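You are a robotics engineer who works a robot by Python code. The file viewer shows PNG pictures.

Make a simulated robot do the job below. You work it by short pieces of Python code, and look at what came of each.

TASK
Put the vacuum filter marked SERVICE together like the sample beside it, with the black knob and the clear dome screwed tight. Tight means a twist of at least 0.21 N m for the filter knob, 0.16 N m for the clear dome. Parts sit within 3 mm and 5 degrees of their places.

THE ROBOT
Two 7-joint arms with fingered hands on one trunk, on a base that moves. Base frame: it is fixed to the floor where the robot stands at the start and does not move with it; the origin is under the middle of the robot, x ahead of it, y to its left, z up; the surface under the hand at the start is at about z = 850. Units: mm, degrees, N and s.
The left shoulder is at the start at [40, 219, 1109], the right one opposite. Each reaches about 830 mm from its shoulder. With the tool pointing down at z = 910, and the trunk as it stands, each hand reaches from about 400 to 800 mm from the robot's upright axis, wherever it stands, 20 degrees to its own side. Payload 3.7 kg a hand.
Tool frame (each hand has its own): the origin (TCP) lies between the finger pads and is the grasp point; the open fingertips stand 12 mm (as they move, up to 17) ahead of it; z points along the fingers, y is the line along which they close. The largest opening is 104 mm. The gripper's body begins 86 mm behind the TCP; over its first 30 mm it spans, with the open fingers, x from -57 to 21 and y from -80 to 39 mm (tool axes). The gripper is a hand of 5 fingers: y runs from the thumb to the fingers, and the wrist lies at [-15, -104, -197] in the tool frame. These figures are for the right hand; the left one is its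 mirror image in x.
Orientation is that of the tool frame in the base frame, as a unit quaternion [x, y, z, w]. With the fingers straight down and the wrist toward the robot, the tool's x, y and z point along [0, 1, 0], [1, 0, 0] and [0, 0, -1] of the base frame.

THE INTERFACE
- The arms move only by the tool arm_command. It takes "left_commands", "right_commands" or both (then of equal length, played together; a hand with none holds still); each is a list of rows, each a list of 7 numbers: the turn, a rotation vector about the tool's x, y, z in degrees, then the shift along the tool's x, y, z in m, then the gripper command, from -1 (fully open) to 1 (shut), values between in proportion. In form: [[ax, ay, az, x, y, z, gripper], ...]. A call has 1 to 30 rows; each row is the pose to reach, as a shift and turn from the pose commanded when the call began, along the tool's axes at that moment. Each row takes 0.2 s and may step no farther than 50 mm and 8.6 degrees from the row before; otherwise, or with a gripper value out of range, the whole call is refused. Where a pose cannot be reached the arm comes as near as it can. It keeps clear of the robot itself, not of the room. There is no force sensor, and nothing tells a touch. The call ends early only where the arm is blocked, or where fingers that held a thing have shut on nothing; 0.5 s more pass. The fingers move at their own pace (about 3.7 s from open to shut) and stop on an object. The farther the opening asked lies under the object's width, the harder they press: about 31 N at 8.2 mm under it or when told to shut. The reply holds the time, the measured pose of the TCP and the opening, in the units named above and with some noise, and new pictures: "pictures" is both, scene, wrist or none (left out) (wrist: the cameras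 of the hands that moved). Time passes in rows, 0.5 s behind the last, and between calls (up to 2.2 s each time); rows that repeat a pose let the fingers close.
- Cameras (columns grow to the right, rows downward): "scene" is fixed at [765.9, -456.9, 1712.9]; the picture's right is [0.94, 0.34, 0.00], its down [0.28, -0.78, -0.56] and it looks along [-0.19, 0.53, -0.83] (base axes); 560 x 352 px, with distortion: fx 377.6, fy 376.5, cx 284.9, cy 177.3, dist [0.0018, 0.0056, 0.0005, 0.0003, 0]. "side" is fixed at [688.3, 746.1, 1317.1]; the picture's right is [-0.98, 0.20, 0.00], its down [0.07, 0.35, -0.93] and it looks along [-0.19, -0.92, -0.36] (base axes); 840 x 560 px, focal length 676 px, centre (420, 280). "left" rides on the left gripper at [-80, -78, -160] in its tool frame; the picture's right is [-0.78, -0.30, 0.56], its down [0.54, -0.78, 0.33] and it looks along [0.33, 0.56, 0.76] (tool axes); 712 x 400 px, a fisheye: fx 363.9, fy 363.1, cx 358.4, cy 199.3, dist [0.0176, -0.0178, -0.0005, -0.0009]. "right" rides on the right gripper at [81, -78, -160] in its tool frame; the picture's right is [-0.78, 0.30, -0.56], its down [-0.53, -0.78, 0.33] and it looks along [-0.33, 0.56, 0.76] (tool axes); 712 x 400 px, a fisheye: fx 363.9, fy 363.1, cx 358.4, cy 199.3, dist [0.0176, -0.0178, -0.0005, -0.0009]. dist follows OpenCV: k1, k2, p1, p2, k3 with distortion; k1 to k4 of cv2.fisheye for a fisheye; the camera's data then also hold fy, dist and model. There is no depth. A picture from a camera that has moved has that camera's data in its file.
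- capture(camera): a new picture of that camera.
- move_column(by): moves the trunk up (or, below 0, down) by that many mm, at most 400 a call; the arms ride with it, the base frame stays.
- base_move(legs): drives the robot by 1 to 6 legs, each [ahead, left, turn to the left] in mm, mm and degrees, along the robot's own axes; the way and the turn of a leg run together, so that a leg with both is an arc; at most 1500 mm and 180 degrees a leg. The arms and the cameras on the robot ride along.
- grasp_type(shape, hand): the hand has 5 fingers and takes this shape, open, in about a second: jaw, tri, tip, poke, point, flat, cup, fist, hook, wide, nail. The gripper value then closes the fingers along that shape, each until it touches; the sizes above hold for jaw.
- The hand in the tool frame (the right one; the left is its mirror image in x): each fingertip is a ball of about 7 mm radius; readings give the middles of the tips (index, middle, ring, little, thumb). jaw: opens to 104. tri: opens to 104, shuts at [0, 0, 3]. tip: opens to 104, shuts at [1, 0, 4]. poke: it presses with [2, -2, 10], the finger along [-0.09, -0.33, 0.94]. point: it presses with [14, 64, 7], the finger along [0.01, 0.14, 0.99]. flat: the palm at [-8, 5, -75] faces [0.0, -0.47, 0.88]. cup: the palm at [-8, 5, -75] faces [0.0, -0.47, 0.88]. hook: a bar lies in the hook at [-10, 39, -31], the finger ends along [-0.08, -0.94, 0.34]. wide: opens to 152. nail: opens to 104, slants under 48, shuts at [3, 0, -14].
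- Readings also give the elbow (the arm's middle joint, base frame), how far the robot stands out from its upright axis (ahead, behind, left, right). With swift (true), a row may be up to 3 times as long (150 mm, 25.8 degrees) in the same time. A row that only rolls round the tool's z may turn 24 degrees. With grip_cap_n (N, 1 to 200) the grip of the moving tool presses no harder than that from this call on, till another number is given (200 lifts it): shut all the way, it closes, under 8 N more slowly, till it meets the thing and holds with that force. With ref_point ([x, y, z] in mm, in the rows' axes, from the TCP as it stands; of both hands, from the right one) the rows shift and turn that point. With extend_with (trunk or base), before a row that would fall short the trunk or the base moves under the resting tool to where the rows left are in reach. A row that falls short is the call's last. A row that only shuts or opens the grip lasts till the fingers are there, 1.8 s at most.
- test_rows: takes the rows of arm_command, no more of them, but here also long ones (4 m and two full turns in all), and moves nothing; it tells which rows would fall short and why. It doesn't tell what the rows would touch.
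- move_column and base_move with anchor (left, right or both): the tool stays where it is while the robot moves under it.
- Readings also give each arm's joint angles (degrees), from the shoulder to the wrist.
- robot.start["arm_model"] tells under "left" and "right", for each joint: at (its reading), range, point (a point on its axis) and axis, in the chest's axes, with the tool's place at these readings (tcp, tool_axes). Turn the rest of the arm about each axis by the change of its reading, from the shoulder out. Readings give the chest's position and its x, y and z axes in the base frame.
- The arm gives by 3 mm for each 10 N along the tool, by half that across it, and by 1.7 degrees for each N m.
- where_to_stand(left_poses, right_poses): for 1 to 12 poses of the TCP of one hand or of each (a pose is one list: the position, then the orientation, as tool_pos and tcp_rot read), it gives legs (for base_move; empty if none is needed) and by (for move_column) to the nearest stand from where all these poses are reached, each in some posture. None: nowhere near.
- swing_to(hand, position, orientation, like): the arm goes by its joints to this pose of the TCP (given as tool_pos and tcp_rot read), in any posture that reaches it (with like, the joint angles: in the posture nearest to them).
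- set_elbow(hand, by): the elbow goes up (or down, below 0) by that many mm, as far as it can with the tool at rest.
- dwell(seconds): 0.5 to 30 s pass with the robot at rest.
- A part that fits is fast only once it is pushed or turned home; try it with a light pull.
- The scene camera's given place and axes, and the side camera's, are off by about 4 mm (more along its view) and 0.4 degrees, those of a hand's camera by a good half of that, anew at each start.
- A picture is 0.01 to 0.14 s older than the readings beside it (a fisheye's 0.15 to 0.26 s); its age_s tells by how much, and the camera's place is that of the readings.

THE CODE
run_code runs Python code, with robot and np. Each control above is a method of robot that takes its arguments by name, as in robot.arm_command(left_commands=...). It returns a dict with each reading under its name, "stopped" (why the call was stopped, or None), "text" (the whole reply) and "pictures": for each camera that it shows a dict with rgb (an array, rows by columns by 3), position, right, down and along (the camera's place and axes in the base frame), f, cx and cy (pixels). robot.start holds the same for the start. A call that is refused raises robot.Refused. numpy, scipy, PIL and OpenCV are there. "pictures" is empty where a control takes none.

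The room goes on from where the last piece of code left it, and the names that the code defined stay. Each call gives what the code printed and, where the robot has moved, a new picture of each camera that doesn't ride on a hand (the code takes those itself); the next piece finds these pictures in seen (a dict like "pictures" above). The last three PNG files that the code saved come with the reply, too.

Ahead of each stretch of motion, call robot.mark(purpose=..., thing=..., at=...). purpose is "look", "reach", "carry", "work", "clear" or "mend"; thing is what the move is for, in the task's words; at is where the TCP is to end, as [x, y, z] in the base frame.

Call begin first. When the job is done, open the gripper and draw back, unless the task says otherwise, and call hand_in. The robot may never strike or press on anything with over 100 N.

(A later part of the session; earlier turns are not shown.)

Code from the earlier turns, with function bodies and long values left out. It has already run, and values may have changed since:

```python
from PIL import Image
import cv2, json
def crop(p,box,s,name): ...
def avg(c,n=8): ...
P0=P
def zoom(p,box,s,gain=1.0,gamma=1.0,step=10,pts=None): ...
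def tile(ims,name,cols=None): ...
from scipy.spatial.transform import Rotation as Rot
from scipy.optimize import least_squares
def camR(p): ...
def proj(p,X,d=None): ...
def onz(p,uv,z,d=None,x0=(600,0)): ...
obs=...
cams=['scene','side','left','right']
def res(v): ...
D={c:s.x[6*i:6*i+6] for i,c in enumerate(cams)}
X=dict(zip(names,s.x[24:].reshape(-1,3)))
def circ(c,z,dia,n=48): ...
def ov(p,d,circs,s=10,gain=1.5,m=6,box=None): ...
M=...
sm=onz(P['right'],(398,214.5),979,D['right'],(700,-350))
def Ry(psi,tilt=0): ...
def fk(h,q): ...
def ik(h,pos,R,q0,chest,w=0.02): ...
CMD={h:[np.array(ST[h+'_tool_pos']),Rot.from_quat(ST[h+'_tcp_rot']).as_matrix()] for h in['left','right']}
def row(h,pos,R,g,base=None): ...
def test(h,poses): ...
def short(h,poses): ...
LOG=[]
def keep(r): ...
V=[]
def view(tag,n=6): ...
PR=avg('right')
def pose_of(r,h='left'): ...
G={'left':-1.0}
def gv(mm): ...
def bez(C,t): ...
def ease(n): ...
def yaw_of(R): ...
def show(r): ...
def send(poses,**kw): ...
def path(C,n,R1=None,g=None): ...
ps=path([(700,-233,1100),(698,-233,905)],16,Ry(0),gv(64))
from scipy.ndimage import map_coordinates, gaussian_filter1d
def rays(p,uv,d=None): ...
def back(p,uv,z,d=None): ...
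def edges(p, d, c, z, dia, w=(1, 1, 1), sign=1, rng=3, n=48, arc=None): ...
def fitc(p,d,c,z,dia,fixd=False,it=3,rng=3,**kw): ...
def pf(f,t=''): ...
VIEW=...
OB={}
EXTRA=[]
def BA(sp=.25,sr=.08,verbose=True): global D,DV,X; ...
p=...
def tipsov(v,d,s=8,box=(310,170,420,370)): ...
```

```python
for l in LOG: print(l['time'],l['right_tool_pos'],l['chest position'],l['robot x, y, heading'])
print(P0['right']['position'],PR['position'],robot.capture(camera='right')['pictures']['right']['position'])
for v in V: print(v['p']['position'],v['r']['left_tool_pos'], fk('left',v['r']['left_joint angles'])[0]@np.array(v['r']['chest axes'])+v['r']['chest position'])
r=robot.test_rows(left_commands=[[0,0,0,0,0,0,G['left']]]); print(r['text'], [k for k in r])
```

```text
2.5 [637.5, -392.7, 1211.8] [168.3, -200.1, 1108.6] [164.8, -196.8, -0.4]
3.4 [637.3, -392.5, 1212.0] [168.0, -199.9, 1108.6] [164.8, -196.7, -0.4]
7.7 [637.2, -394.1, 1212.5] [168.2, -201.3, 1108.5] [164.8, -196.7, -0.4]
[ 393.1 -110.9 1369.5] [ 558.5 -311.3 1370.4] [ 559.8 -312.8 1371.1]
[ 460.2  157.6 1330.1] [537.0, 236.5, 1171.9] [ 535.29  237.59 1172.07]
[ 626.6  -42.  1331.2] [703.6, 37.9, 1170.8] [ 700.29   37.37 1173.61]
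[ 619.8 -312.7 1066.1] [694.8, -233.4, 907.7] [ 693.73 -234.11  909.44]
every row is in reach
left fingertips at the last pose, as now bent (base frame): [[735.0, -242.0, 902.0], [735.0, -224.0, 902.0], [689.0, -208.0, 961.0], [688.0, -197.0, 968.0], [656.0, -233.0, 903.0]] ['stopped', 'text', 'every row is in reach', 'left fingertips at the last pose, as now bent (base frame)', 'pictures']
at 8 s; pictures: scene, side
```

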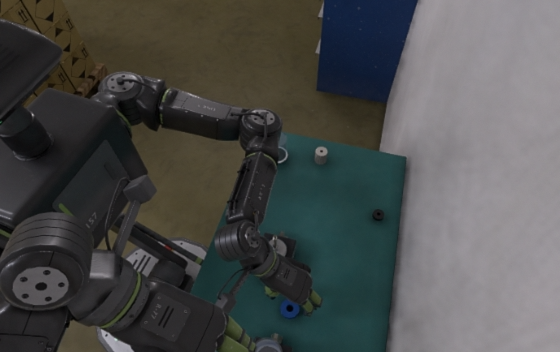

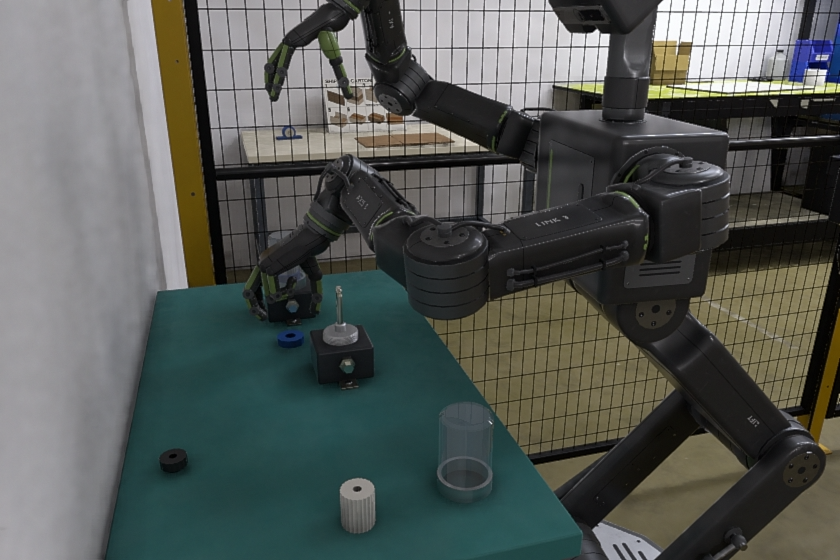

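```python
CMD['left'][0]=np.array([696.1,-233.2,905.6]); LOG[-1]['cmd'][0]=CMD['left'][0].copy()
robot.mark(purpose='reach',thing='blue disc',at=[696.6,-232.4,862])
ps=path([(696.6,-232.4,861.8)],6,None,gv(54))
ps+=[(ps[-1][0],ps[-1][1],1.0)]
r=send(ps,grip_cap_n=15)
p=view('gripblue'); sd=avg('side',4)
tile([zoom(p,(300,180,450,350),5,1.8),zoom(sd,(240,280,340,370),8,2)],'a.png')
```

```text
t 11.5 stop None pos [ 694.7 -232.5  862. ] err [-1.9 -0.1  0.2] roterr [0.08 0.08 0.  ] gap 0.0
   tips [-9.5, 3.5, 3.9] [8.4, 2.7, 3.2] [-0.2, -6.2, 3.2] q [77.0, 12.1, -82.5, 92.3, 41.3, -87.3, 78.0] elbow [513.5, 64.1, 1039.4] chest [168.1, -201.3, 1108.5]
at 11 s; pictures: scene, side, a.png
```

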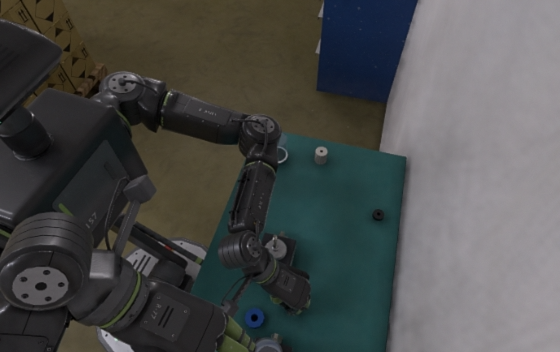

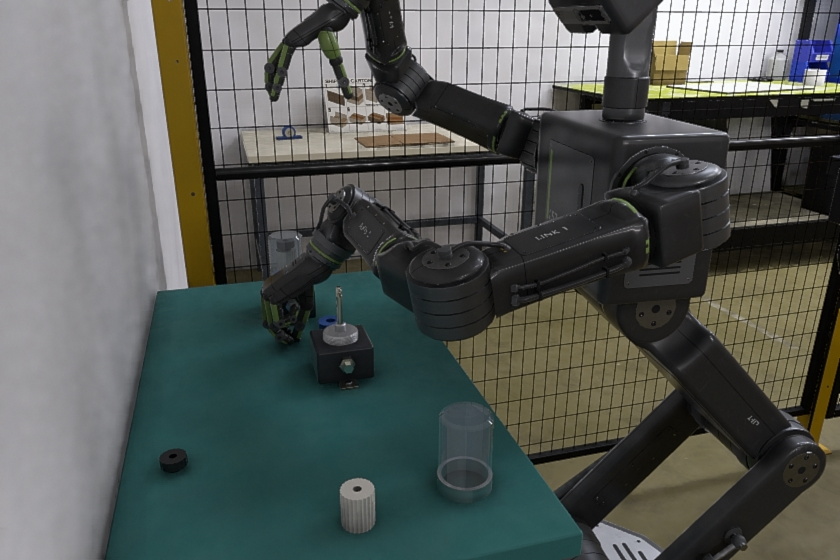

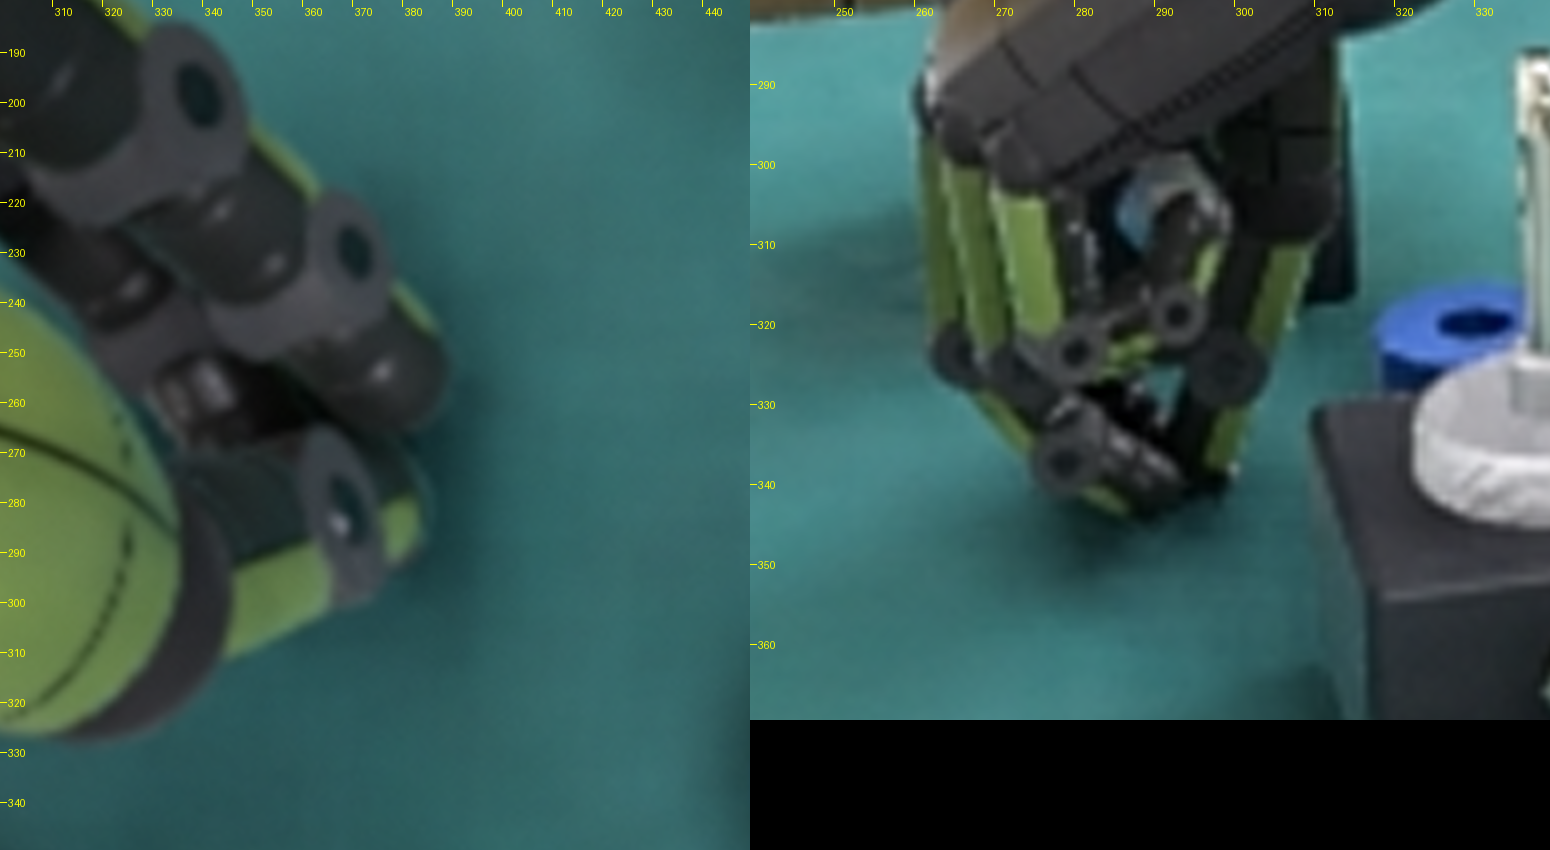

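```python
Image.fromarray(p['rgb']).resize((1424,800),Image.BICUBIC).save('a.png')
sc=avg('scene',6); pr=avg('right',6)
c0=back(sc,(254,318),864,DV['scene'])[0]; f=fitc(sc,DV['scene'],c0,864,15,w=(0,1,1)); pf(f,'scene')
f2=fitc(p,D['left'],f['c'],864,16,w=(0,1,1),rng=6); pf(f2,'left')
f3=fitc(pr,D['right'],f['c'],864,16,w=(0,1,1),rng=3); pf(f3,'right')
u=f2['uv'].astype(int)
tile([zoom(p,(u[0]-55,u[1]-55,u[0]+55,min(400,u[1]+55)),8,2),zoom(sc,(235,300,310,352),9,1.8)],'b.png')
Image.fromarray(pr['rgb']).resize((1424,800),Image.BICUBIC).save('c.png')
```

```text
scene [ 630.84 -277.43  864.  ] dia 14.96 rms 0.24 n 48 [253.9  317.32]
left [ 630.85 -278.69  864.  ] dia 16.18 rms 0.13 n 48 [496.87 341.36]
right [ 629.6  -277.76  864.  ] dia 14.89 rms 0.92 n 27 [139.14 272.26]
at 11 s; pictures: a.png, b.png, c.png
```

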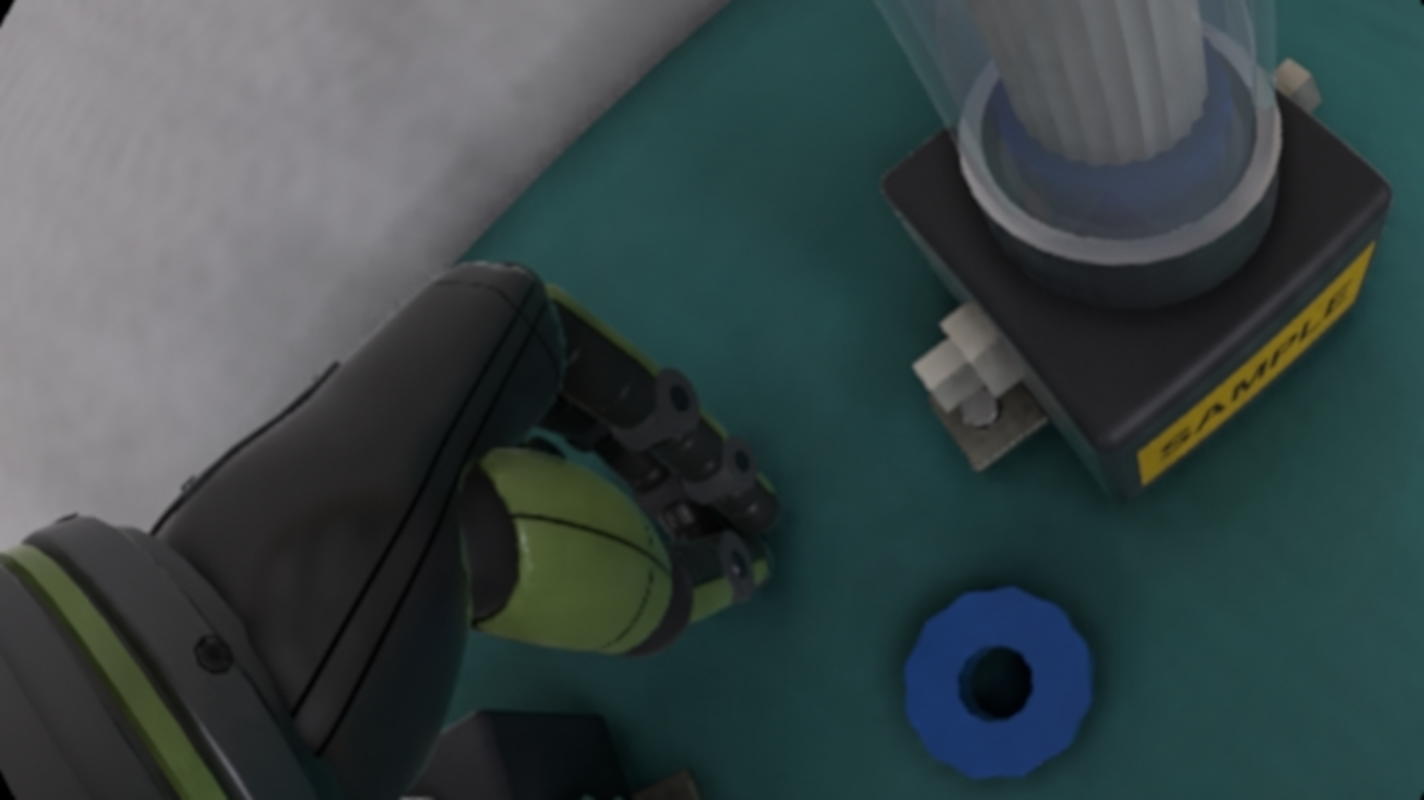

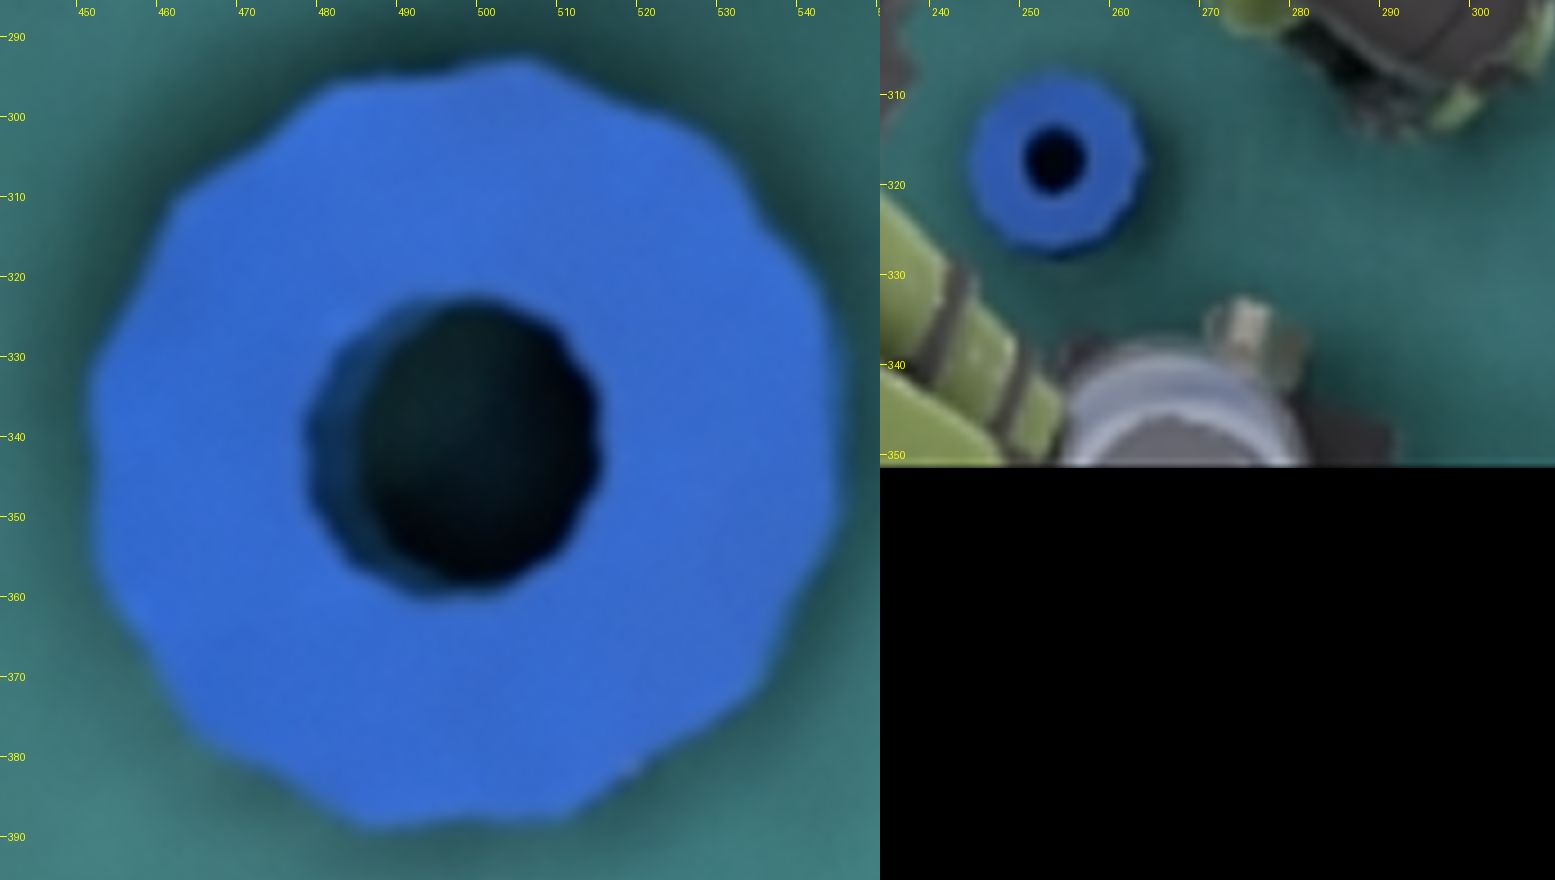

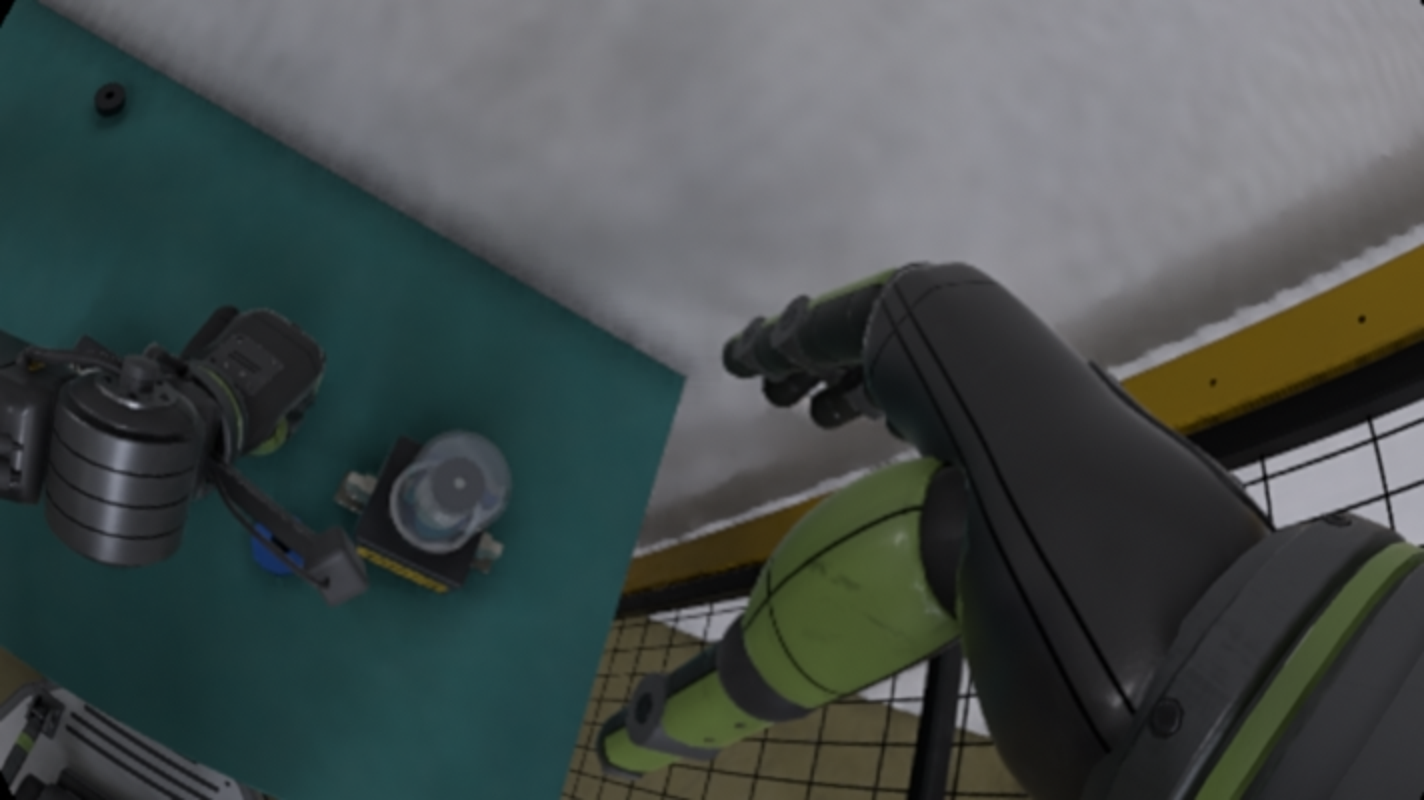

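```python
def tipsov2(pic,r,d,s,box,gain=2.2,pose=None,extra=None):
    p,R=pose or pose_of(r); pts=[]
    for i in (0,1,4):
        c=p+R@r['left_fingertips'][i]; a=c-pic['position']; a/=np.linalg.norm(a); u=np.cross(a,[0,0,1]); u/=np.linalg.norm(u); w=np.cross(a,u)
        t=np.linspace(0,6.28,30); pts+=list(proj(pic,c+7*(np.outer(np.cos(t),u)+np.outer(np.sin(t),w)),d))
    if extra is not None: pts+=list(proj(pic,extra,d))
    return zoom(pic,box,s,gain,pts=pts)
sd=avg('side',10)
tile([tipsov2(sd,LOG[-1],DV['side'],18,(268,318,308,354),3,CMD['left']),tipsov2(p,LOG[-1],D['left'],9,(330,230,400,305),3)],'a.png')
print(test('left',[([664,-255,885],Ry(12)),([631,-278.5,885],Ry(25)),([631,-278.5,861],Ry(25,-1.2))]))
```

```text
every row is in reach
left fingertips at the last pose, as now bent (base frame): [[637.0, -286.0, 858.0], [630.0, -269.0, 859.0], [613.0, -259.0, 918.0], [607.0, -250.0, 924.0], [625.0, -281.0, 859.0]]
at 11 s; pictures: scene, side, a.png
```

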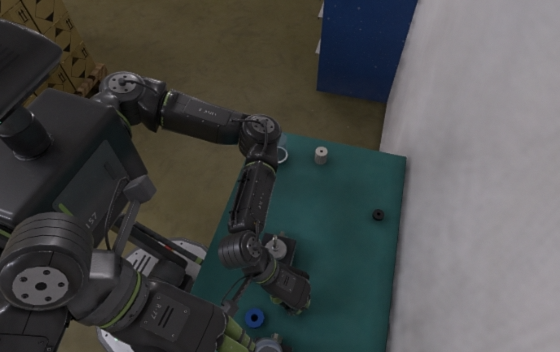

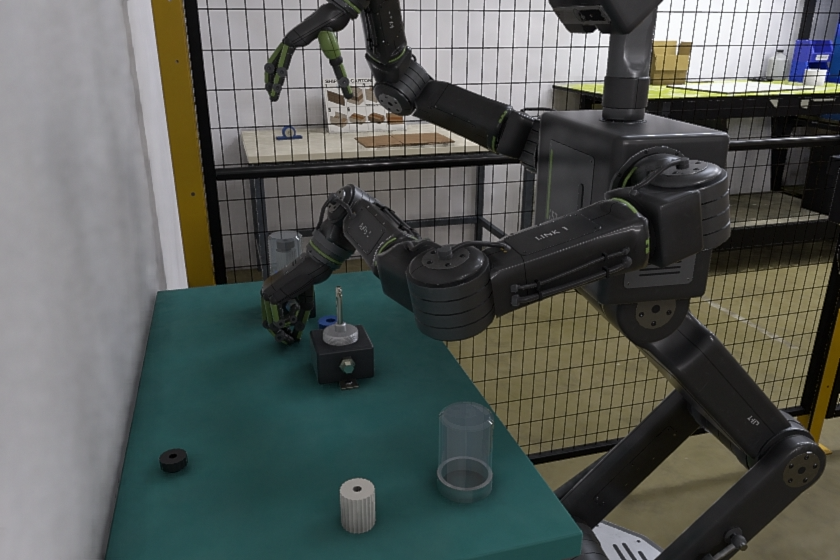

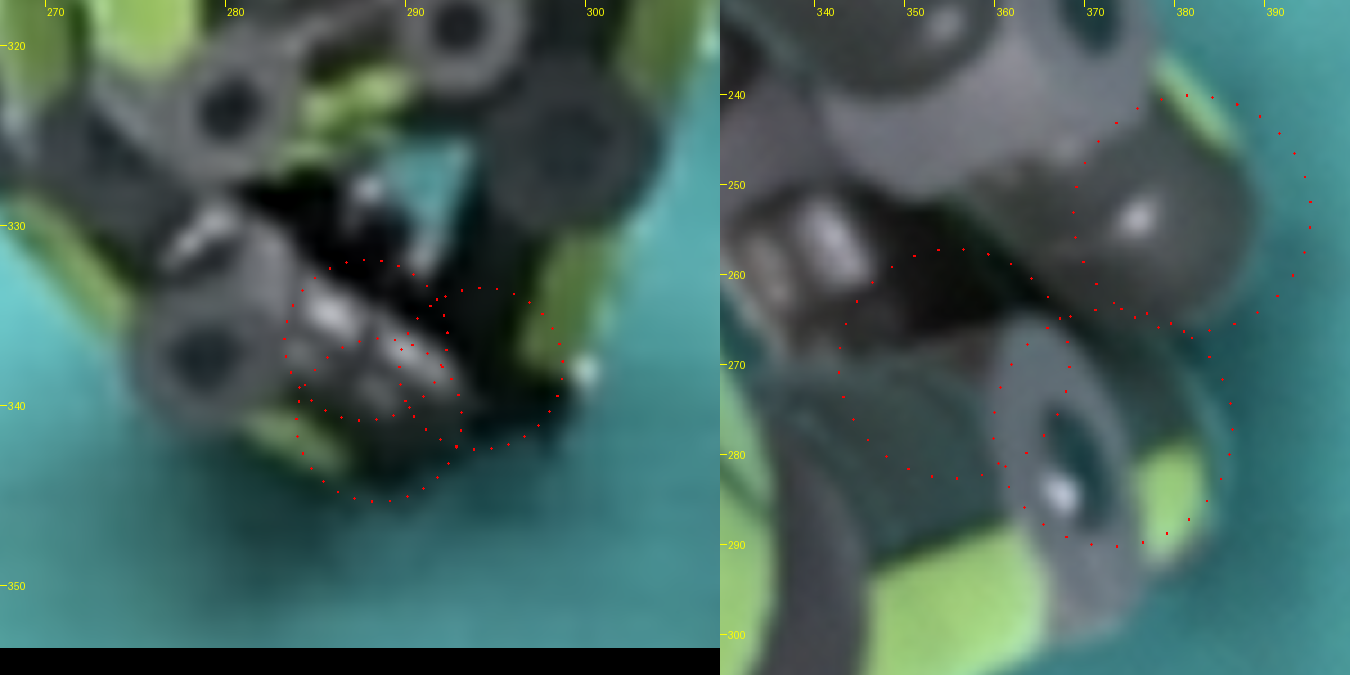

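```python
robot.mark(purpose='mend',thing='blue disc',at=[631,-278.5,860.3])
B=np.array([631.0,-278.5])
ps=path([(696,-233,890),(650,-265,895),(B[0],B[1],884)],10,Ry(25,-1.5),gv(54))
ps+=[(np.r_[B,z],Ry(25,-1.5),gv(54)) for z in (878,872,866,862,860.3)]
r=send(ps)
p=view('atblue2'); sd=avg('side',6)
f=fitc(p,D['left'],B,864,16,w=(0,1,1),rng=6); pf(f)
tile([tipsov2(p,r,D['left'],6,(310,185,430,345),2.2),tipsov2(sd,r,DV['side'],10,(290,270,370,345),2.5)],'a.png')
```

```text
t 14.8 stop None pos [ 630.  -279.1  862.1] err [-1.  -0.6  1.8] roterr [-0.13  0.23 -0.09] gap 52.8
   tips [-8.5, 34.5, 4.2] [8.2, 33.7, 4.2] [-0.1, -35.4, 2.8] q [82.9, -2.8, -91.9, 90.1, 48.3, -105.5, 113.6] elbow [519.3, -17.2, 1068.5] chest [167.7, -201.2, 1107.8]
 [ 630.45 -280.78  864.  ] dia 15.84 rms 0.15 n 48 [364.09 264.36]
at 15 s; pictures: scene, side, a.png
```

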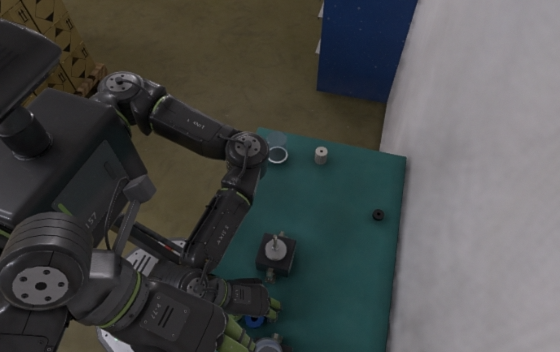

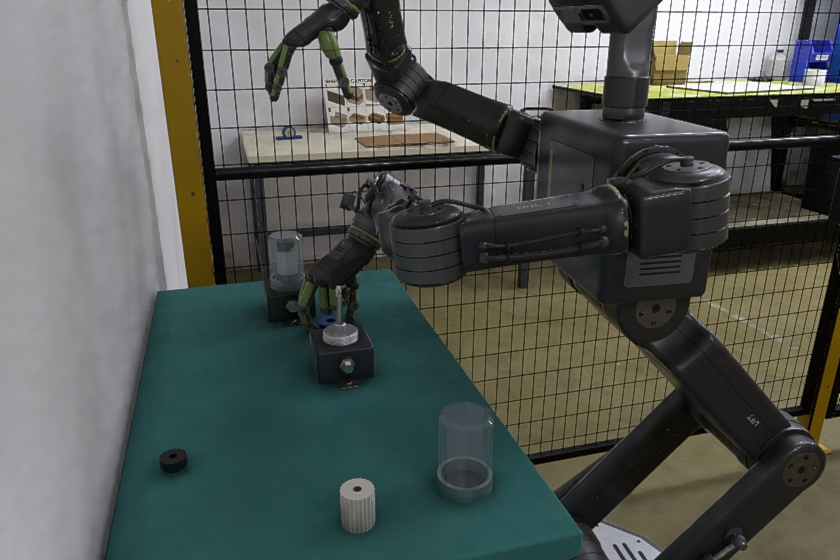

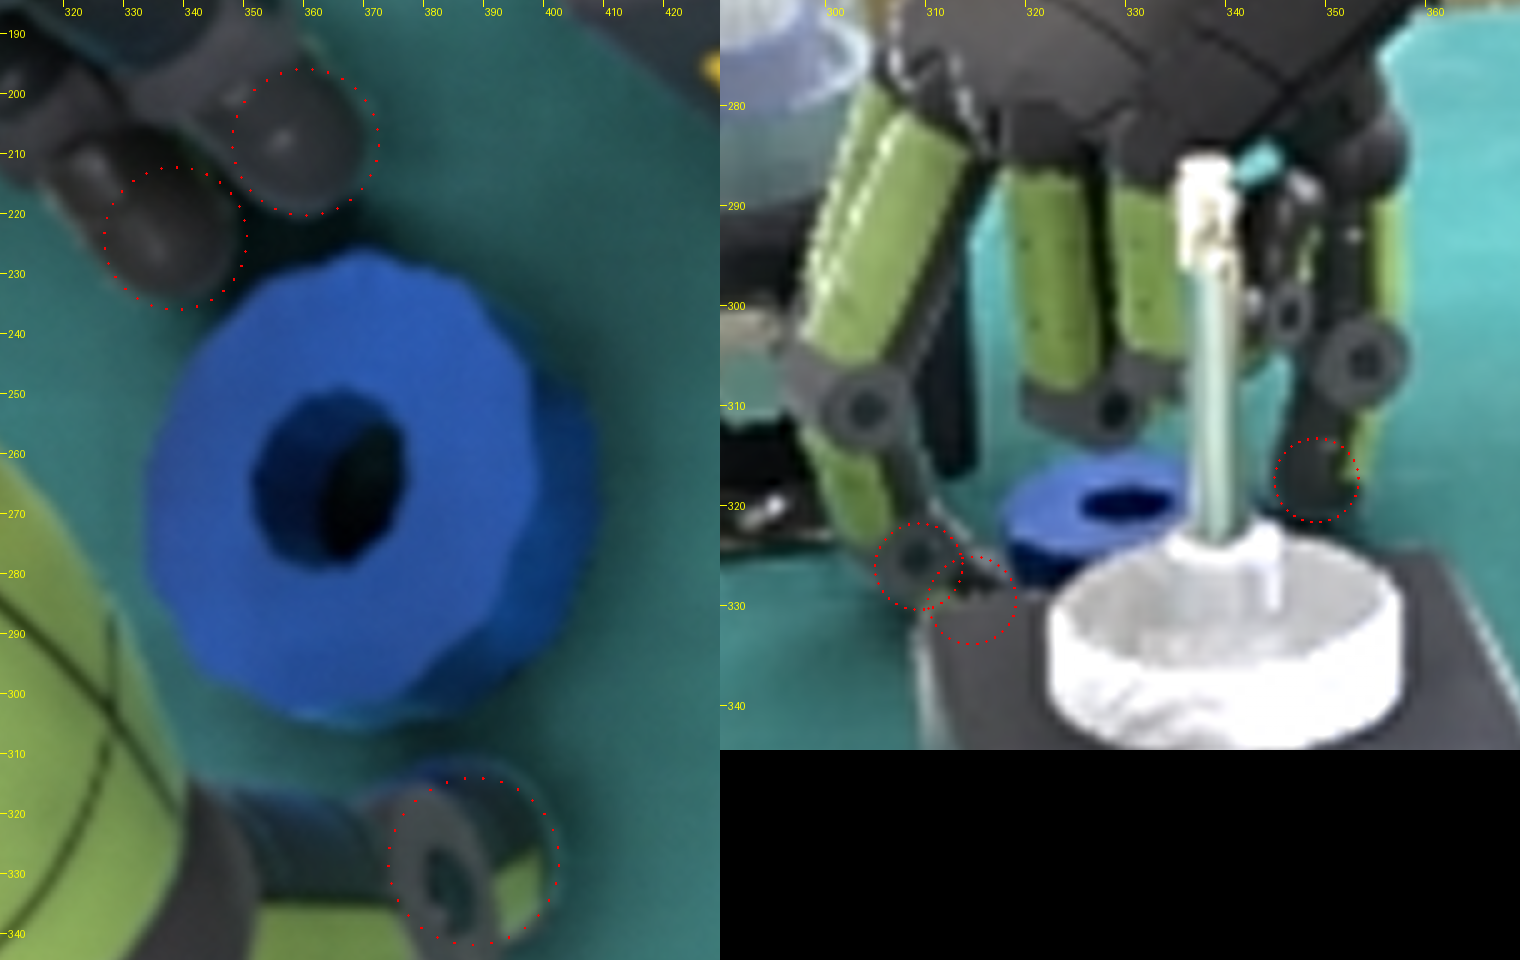

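```python
def hold(g,n=1): return [(CMD['left'][0].copy(),CMD['left'][1],g)]*n
r=send(hold(gv(34)),grip_cap_n=6)
p=view('gripblue2'); sd=avg('side',6)
f=fitc(p,D['left'],B,863,16,w=(0,1,1),rng=6); pf(f)
tile([tipsov2(p,r,D['left'],6,(310,185,430,345),2.2),tipsov2(sd,r,DV['side'],10,(290,270,370,345),2.5)],'a.png')
```

```text
t 16.3 stop None pos [ 630.3 -278.8  862.1] err [-0.7 -0.3  1.8] roterr [-0.17  0.38  0.16] gap 34.9
   tips [-9.0, 23.1, 4.3] [7.6, 21.7, 4.1] [-0.1, -28.2, 3.0] q [82.9, -2.7, -91.8, 90.0, 48.3, -105.5, 113.6] elbow [519.3, -17.2, 1068.5] chest [167.6, -201.2, 1107.8]
 [ 629.3  -279.84  863.  ] dia 16.07 rms 0.14 n 48 [363.79 267.43]
at 16 s; pictures: scene, side, a.png
```

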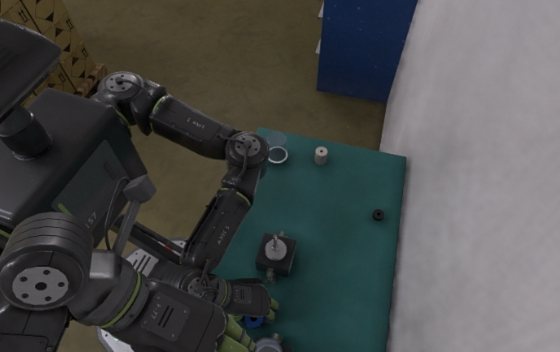

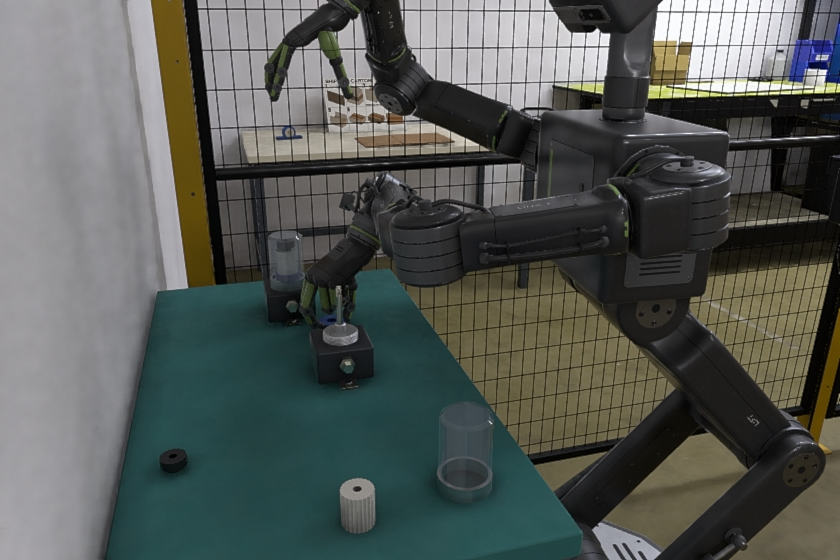

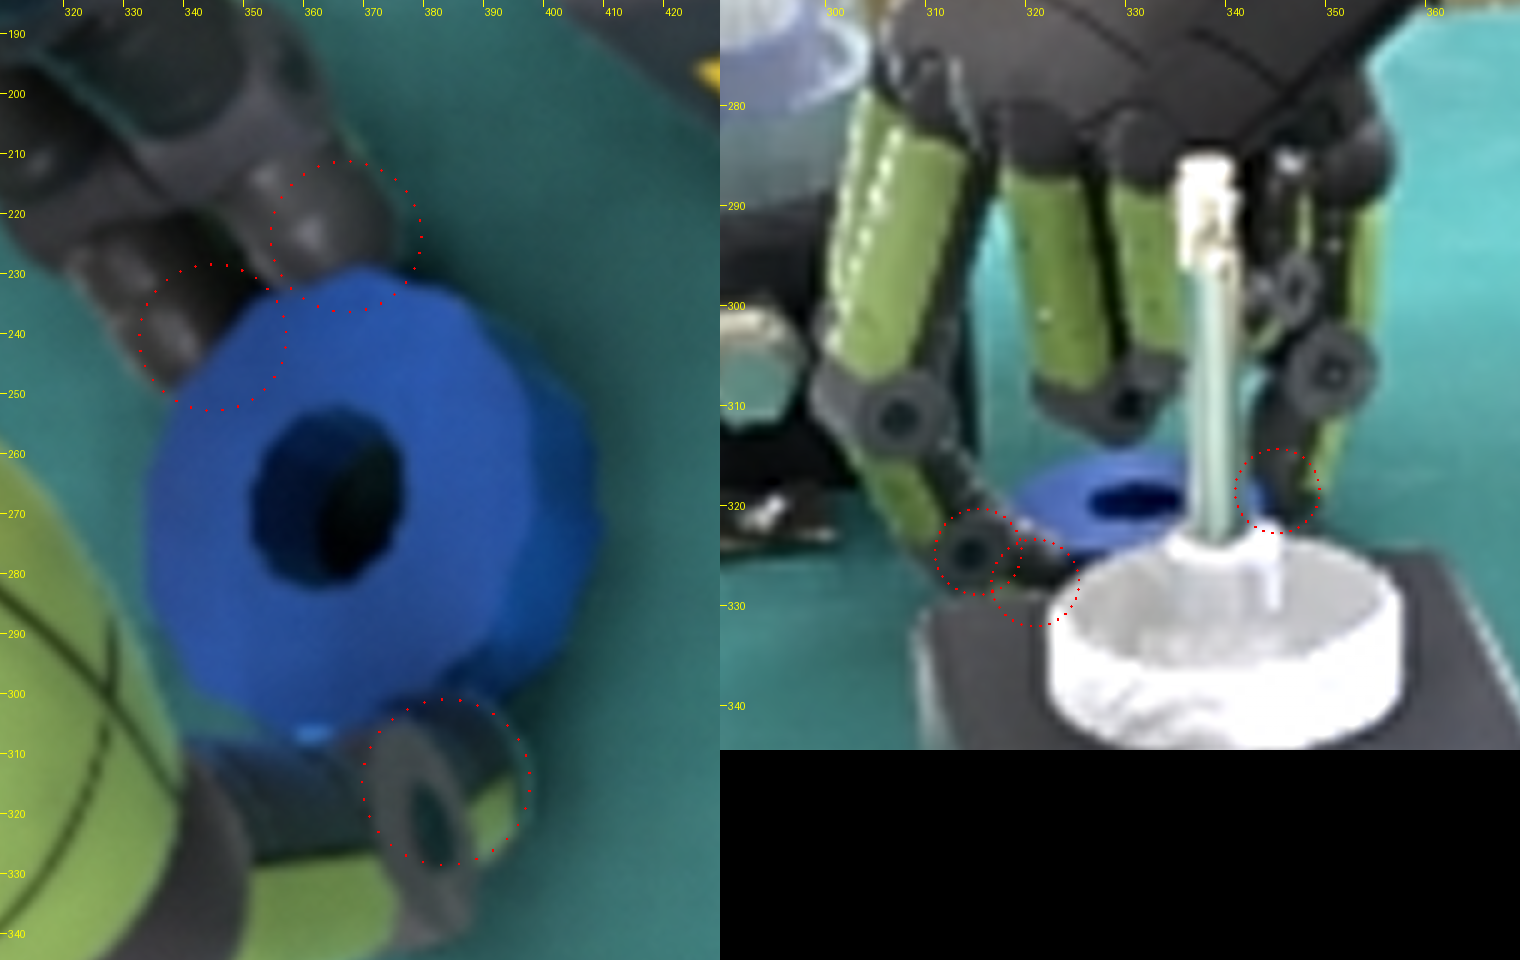

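```python
robot.mark(purpose='carry',thing='blue disc',at=[628.5,-130,922])
c=CMD['left'][0]
r=send([(c+[0,0,dz],CMD['left'][1],G['left']) for dz in (4,12,22,32)])
p=view('liftblue'); sd=avg('side',6)
f=fitc(p,D['left'],B,863+31,16,w=(0,1,1),rng=6); pf(f)
tile([tipsov2(p,r,D['left'],6,(310,185,430,345),2.2),tipsov2(sd,r,DV['side'],10,(290,255,370,330),2.5)],'a.png')
```

```text
t 17.6 stop None pos [ 631.6 -279.5  893.1] err [ 0.6 -1.   0.8] roterr [-0.13  0.22  0.  ] gap 33.2
   tips [-9.0, 23.1, 4.3] [8.6, 22.6, 3.8] [0.5, -28.1, 3.0] q [87.2, -2.8, -90.7, 90.6, 52.4, -106.6, 113.3] elbow [521.1, -14.6, 1092.5] chest [167.9, -201.3, 1108.1]
 [ 629.13 -280.02  894.  ] dia 16.14 rms 0.19 n 47 [363.6  267.88]
at 18 s; pictures: scene, side, a.png
```

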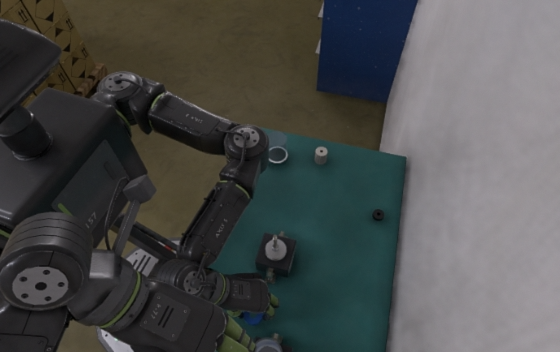

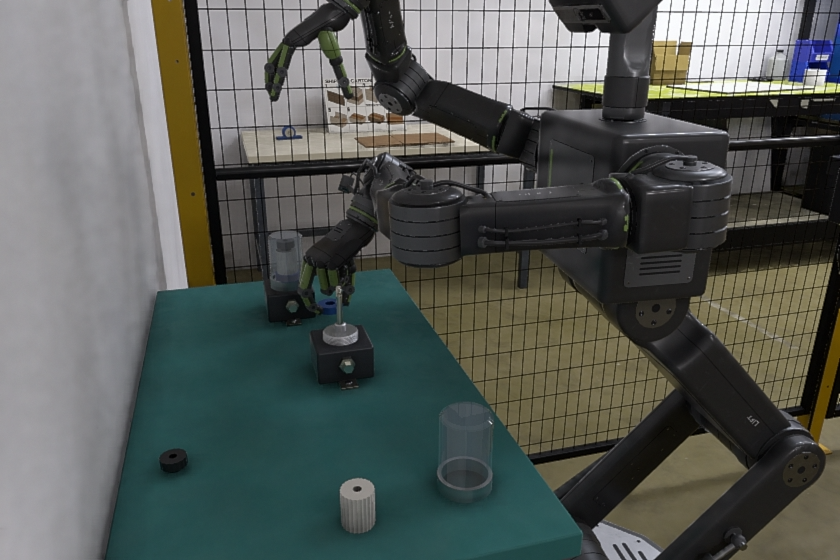

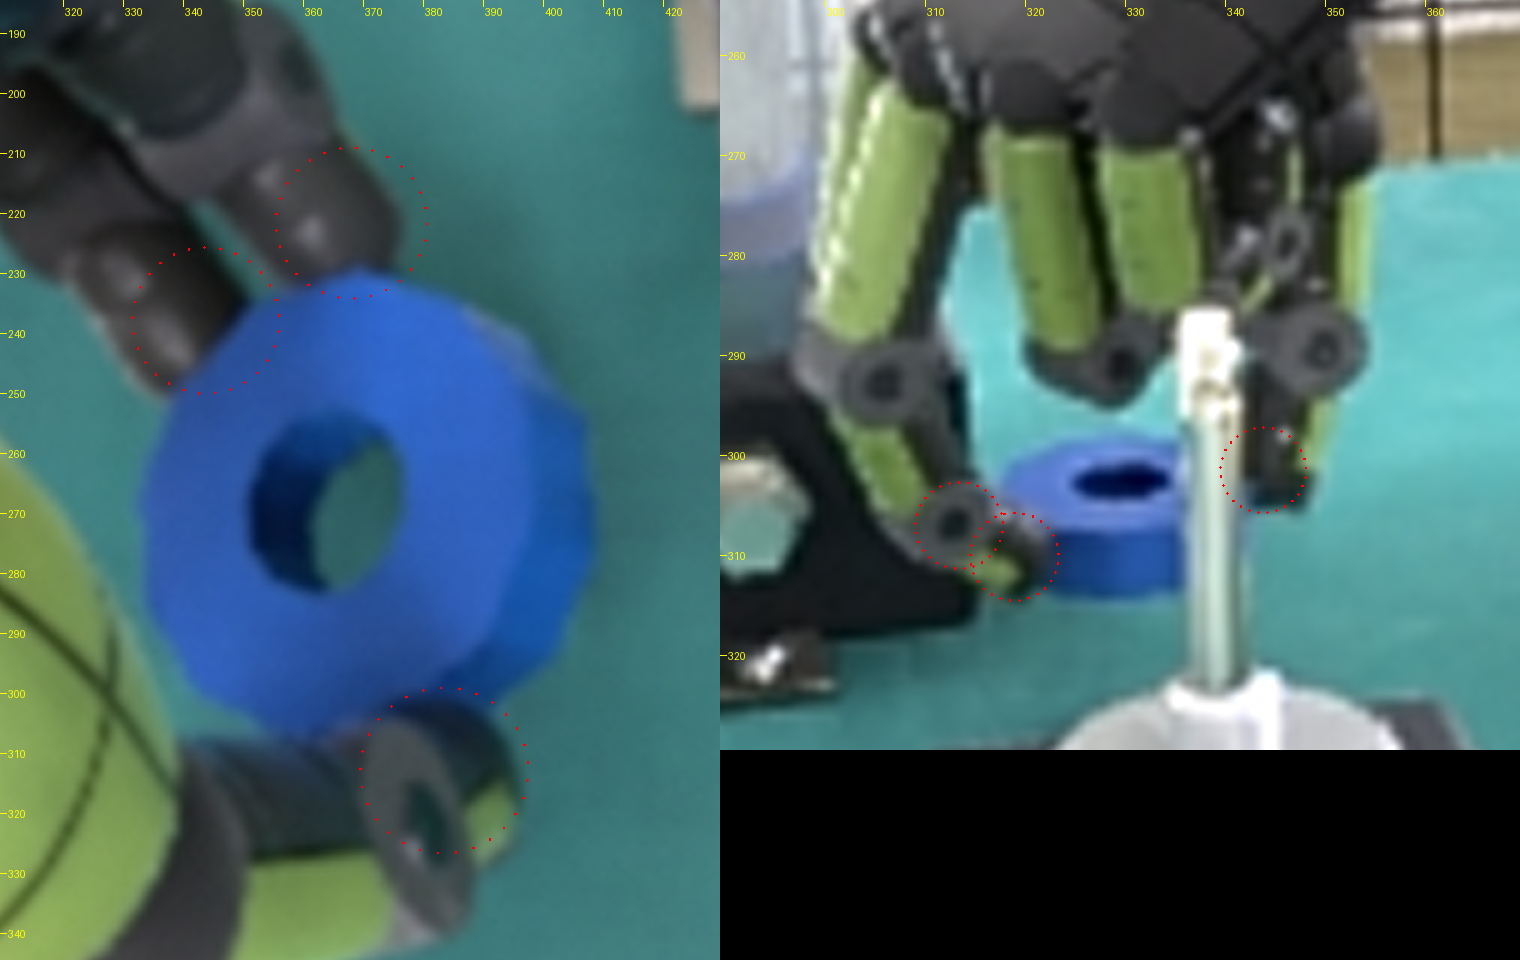

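```python
ps=path([(631,-278,1010),(629,-215,1035),(628.5,-130,1022)],14,Ry(0,-1.5))
print(test('left',[(p,R) for p,R,g in ps]).split('\n')[0])
r=send(ps)
p=view('blueover'); sd=avg('side',6)
f=fitc(p,D['left'],(626.5,-130),1024.5,16,w=(0,1,1),rng=6); pf(f)
def studM(S): 
    z=S[2]; return [(S,z,7),(S,z-15,8),(S,z-56,15),(S,z-66,15),(S,z-66,50),(S,z-78,50)]
tile([ov(p,D['left'],studM(X['stud']),5,1.6,box=(320,215,500,360)),tipsov2(sd,r,DV['side'],7,(295,215,385,355),1.8)],'a.png')
Image.fromarray(p['rgb']).resize((1424,800),Image.BICUBIC).save('b.png')
```

```text
every row is in reach
t 21.0 stop None pos [ 626.7 -129.5 1022.4] err [-1.8  0.5  0.4] roterr [0.16 0.2  0.16] gap 33.5
   tips [-9.0, 23.1, 4.3] [7.8, 21.5, 4.0] [0.5, -28.1, 3.0] q [106.2, 32.8, -86.3, 116.8, 69.4, -91.1, 83.3] elbow [471.8, 174.3, 1188.8] chest [167.6, -199.8, 1108.5]
 [ 624.4  -130.95 1024.5 ] dia 15.21 rms 0.31 n 43 [362.97 267.56]
at 21 s; pictures: scene, side, a.png, b.png
```

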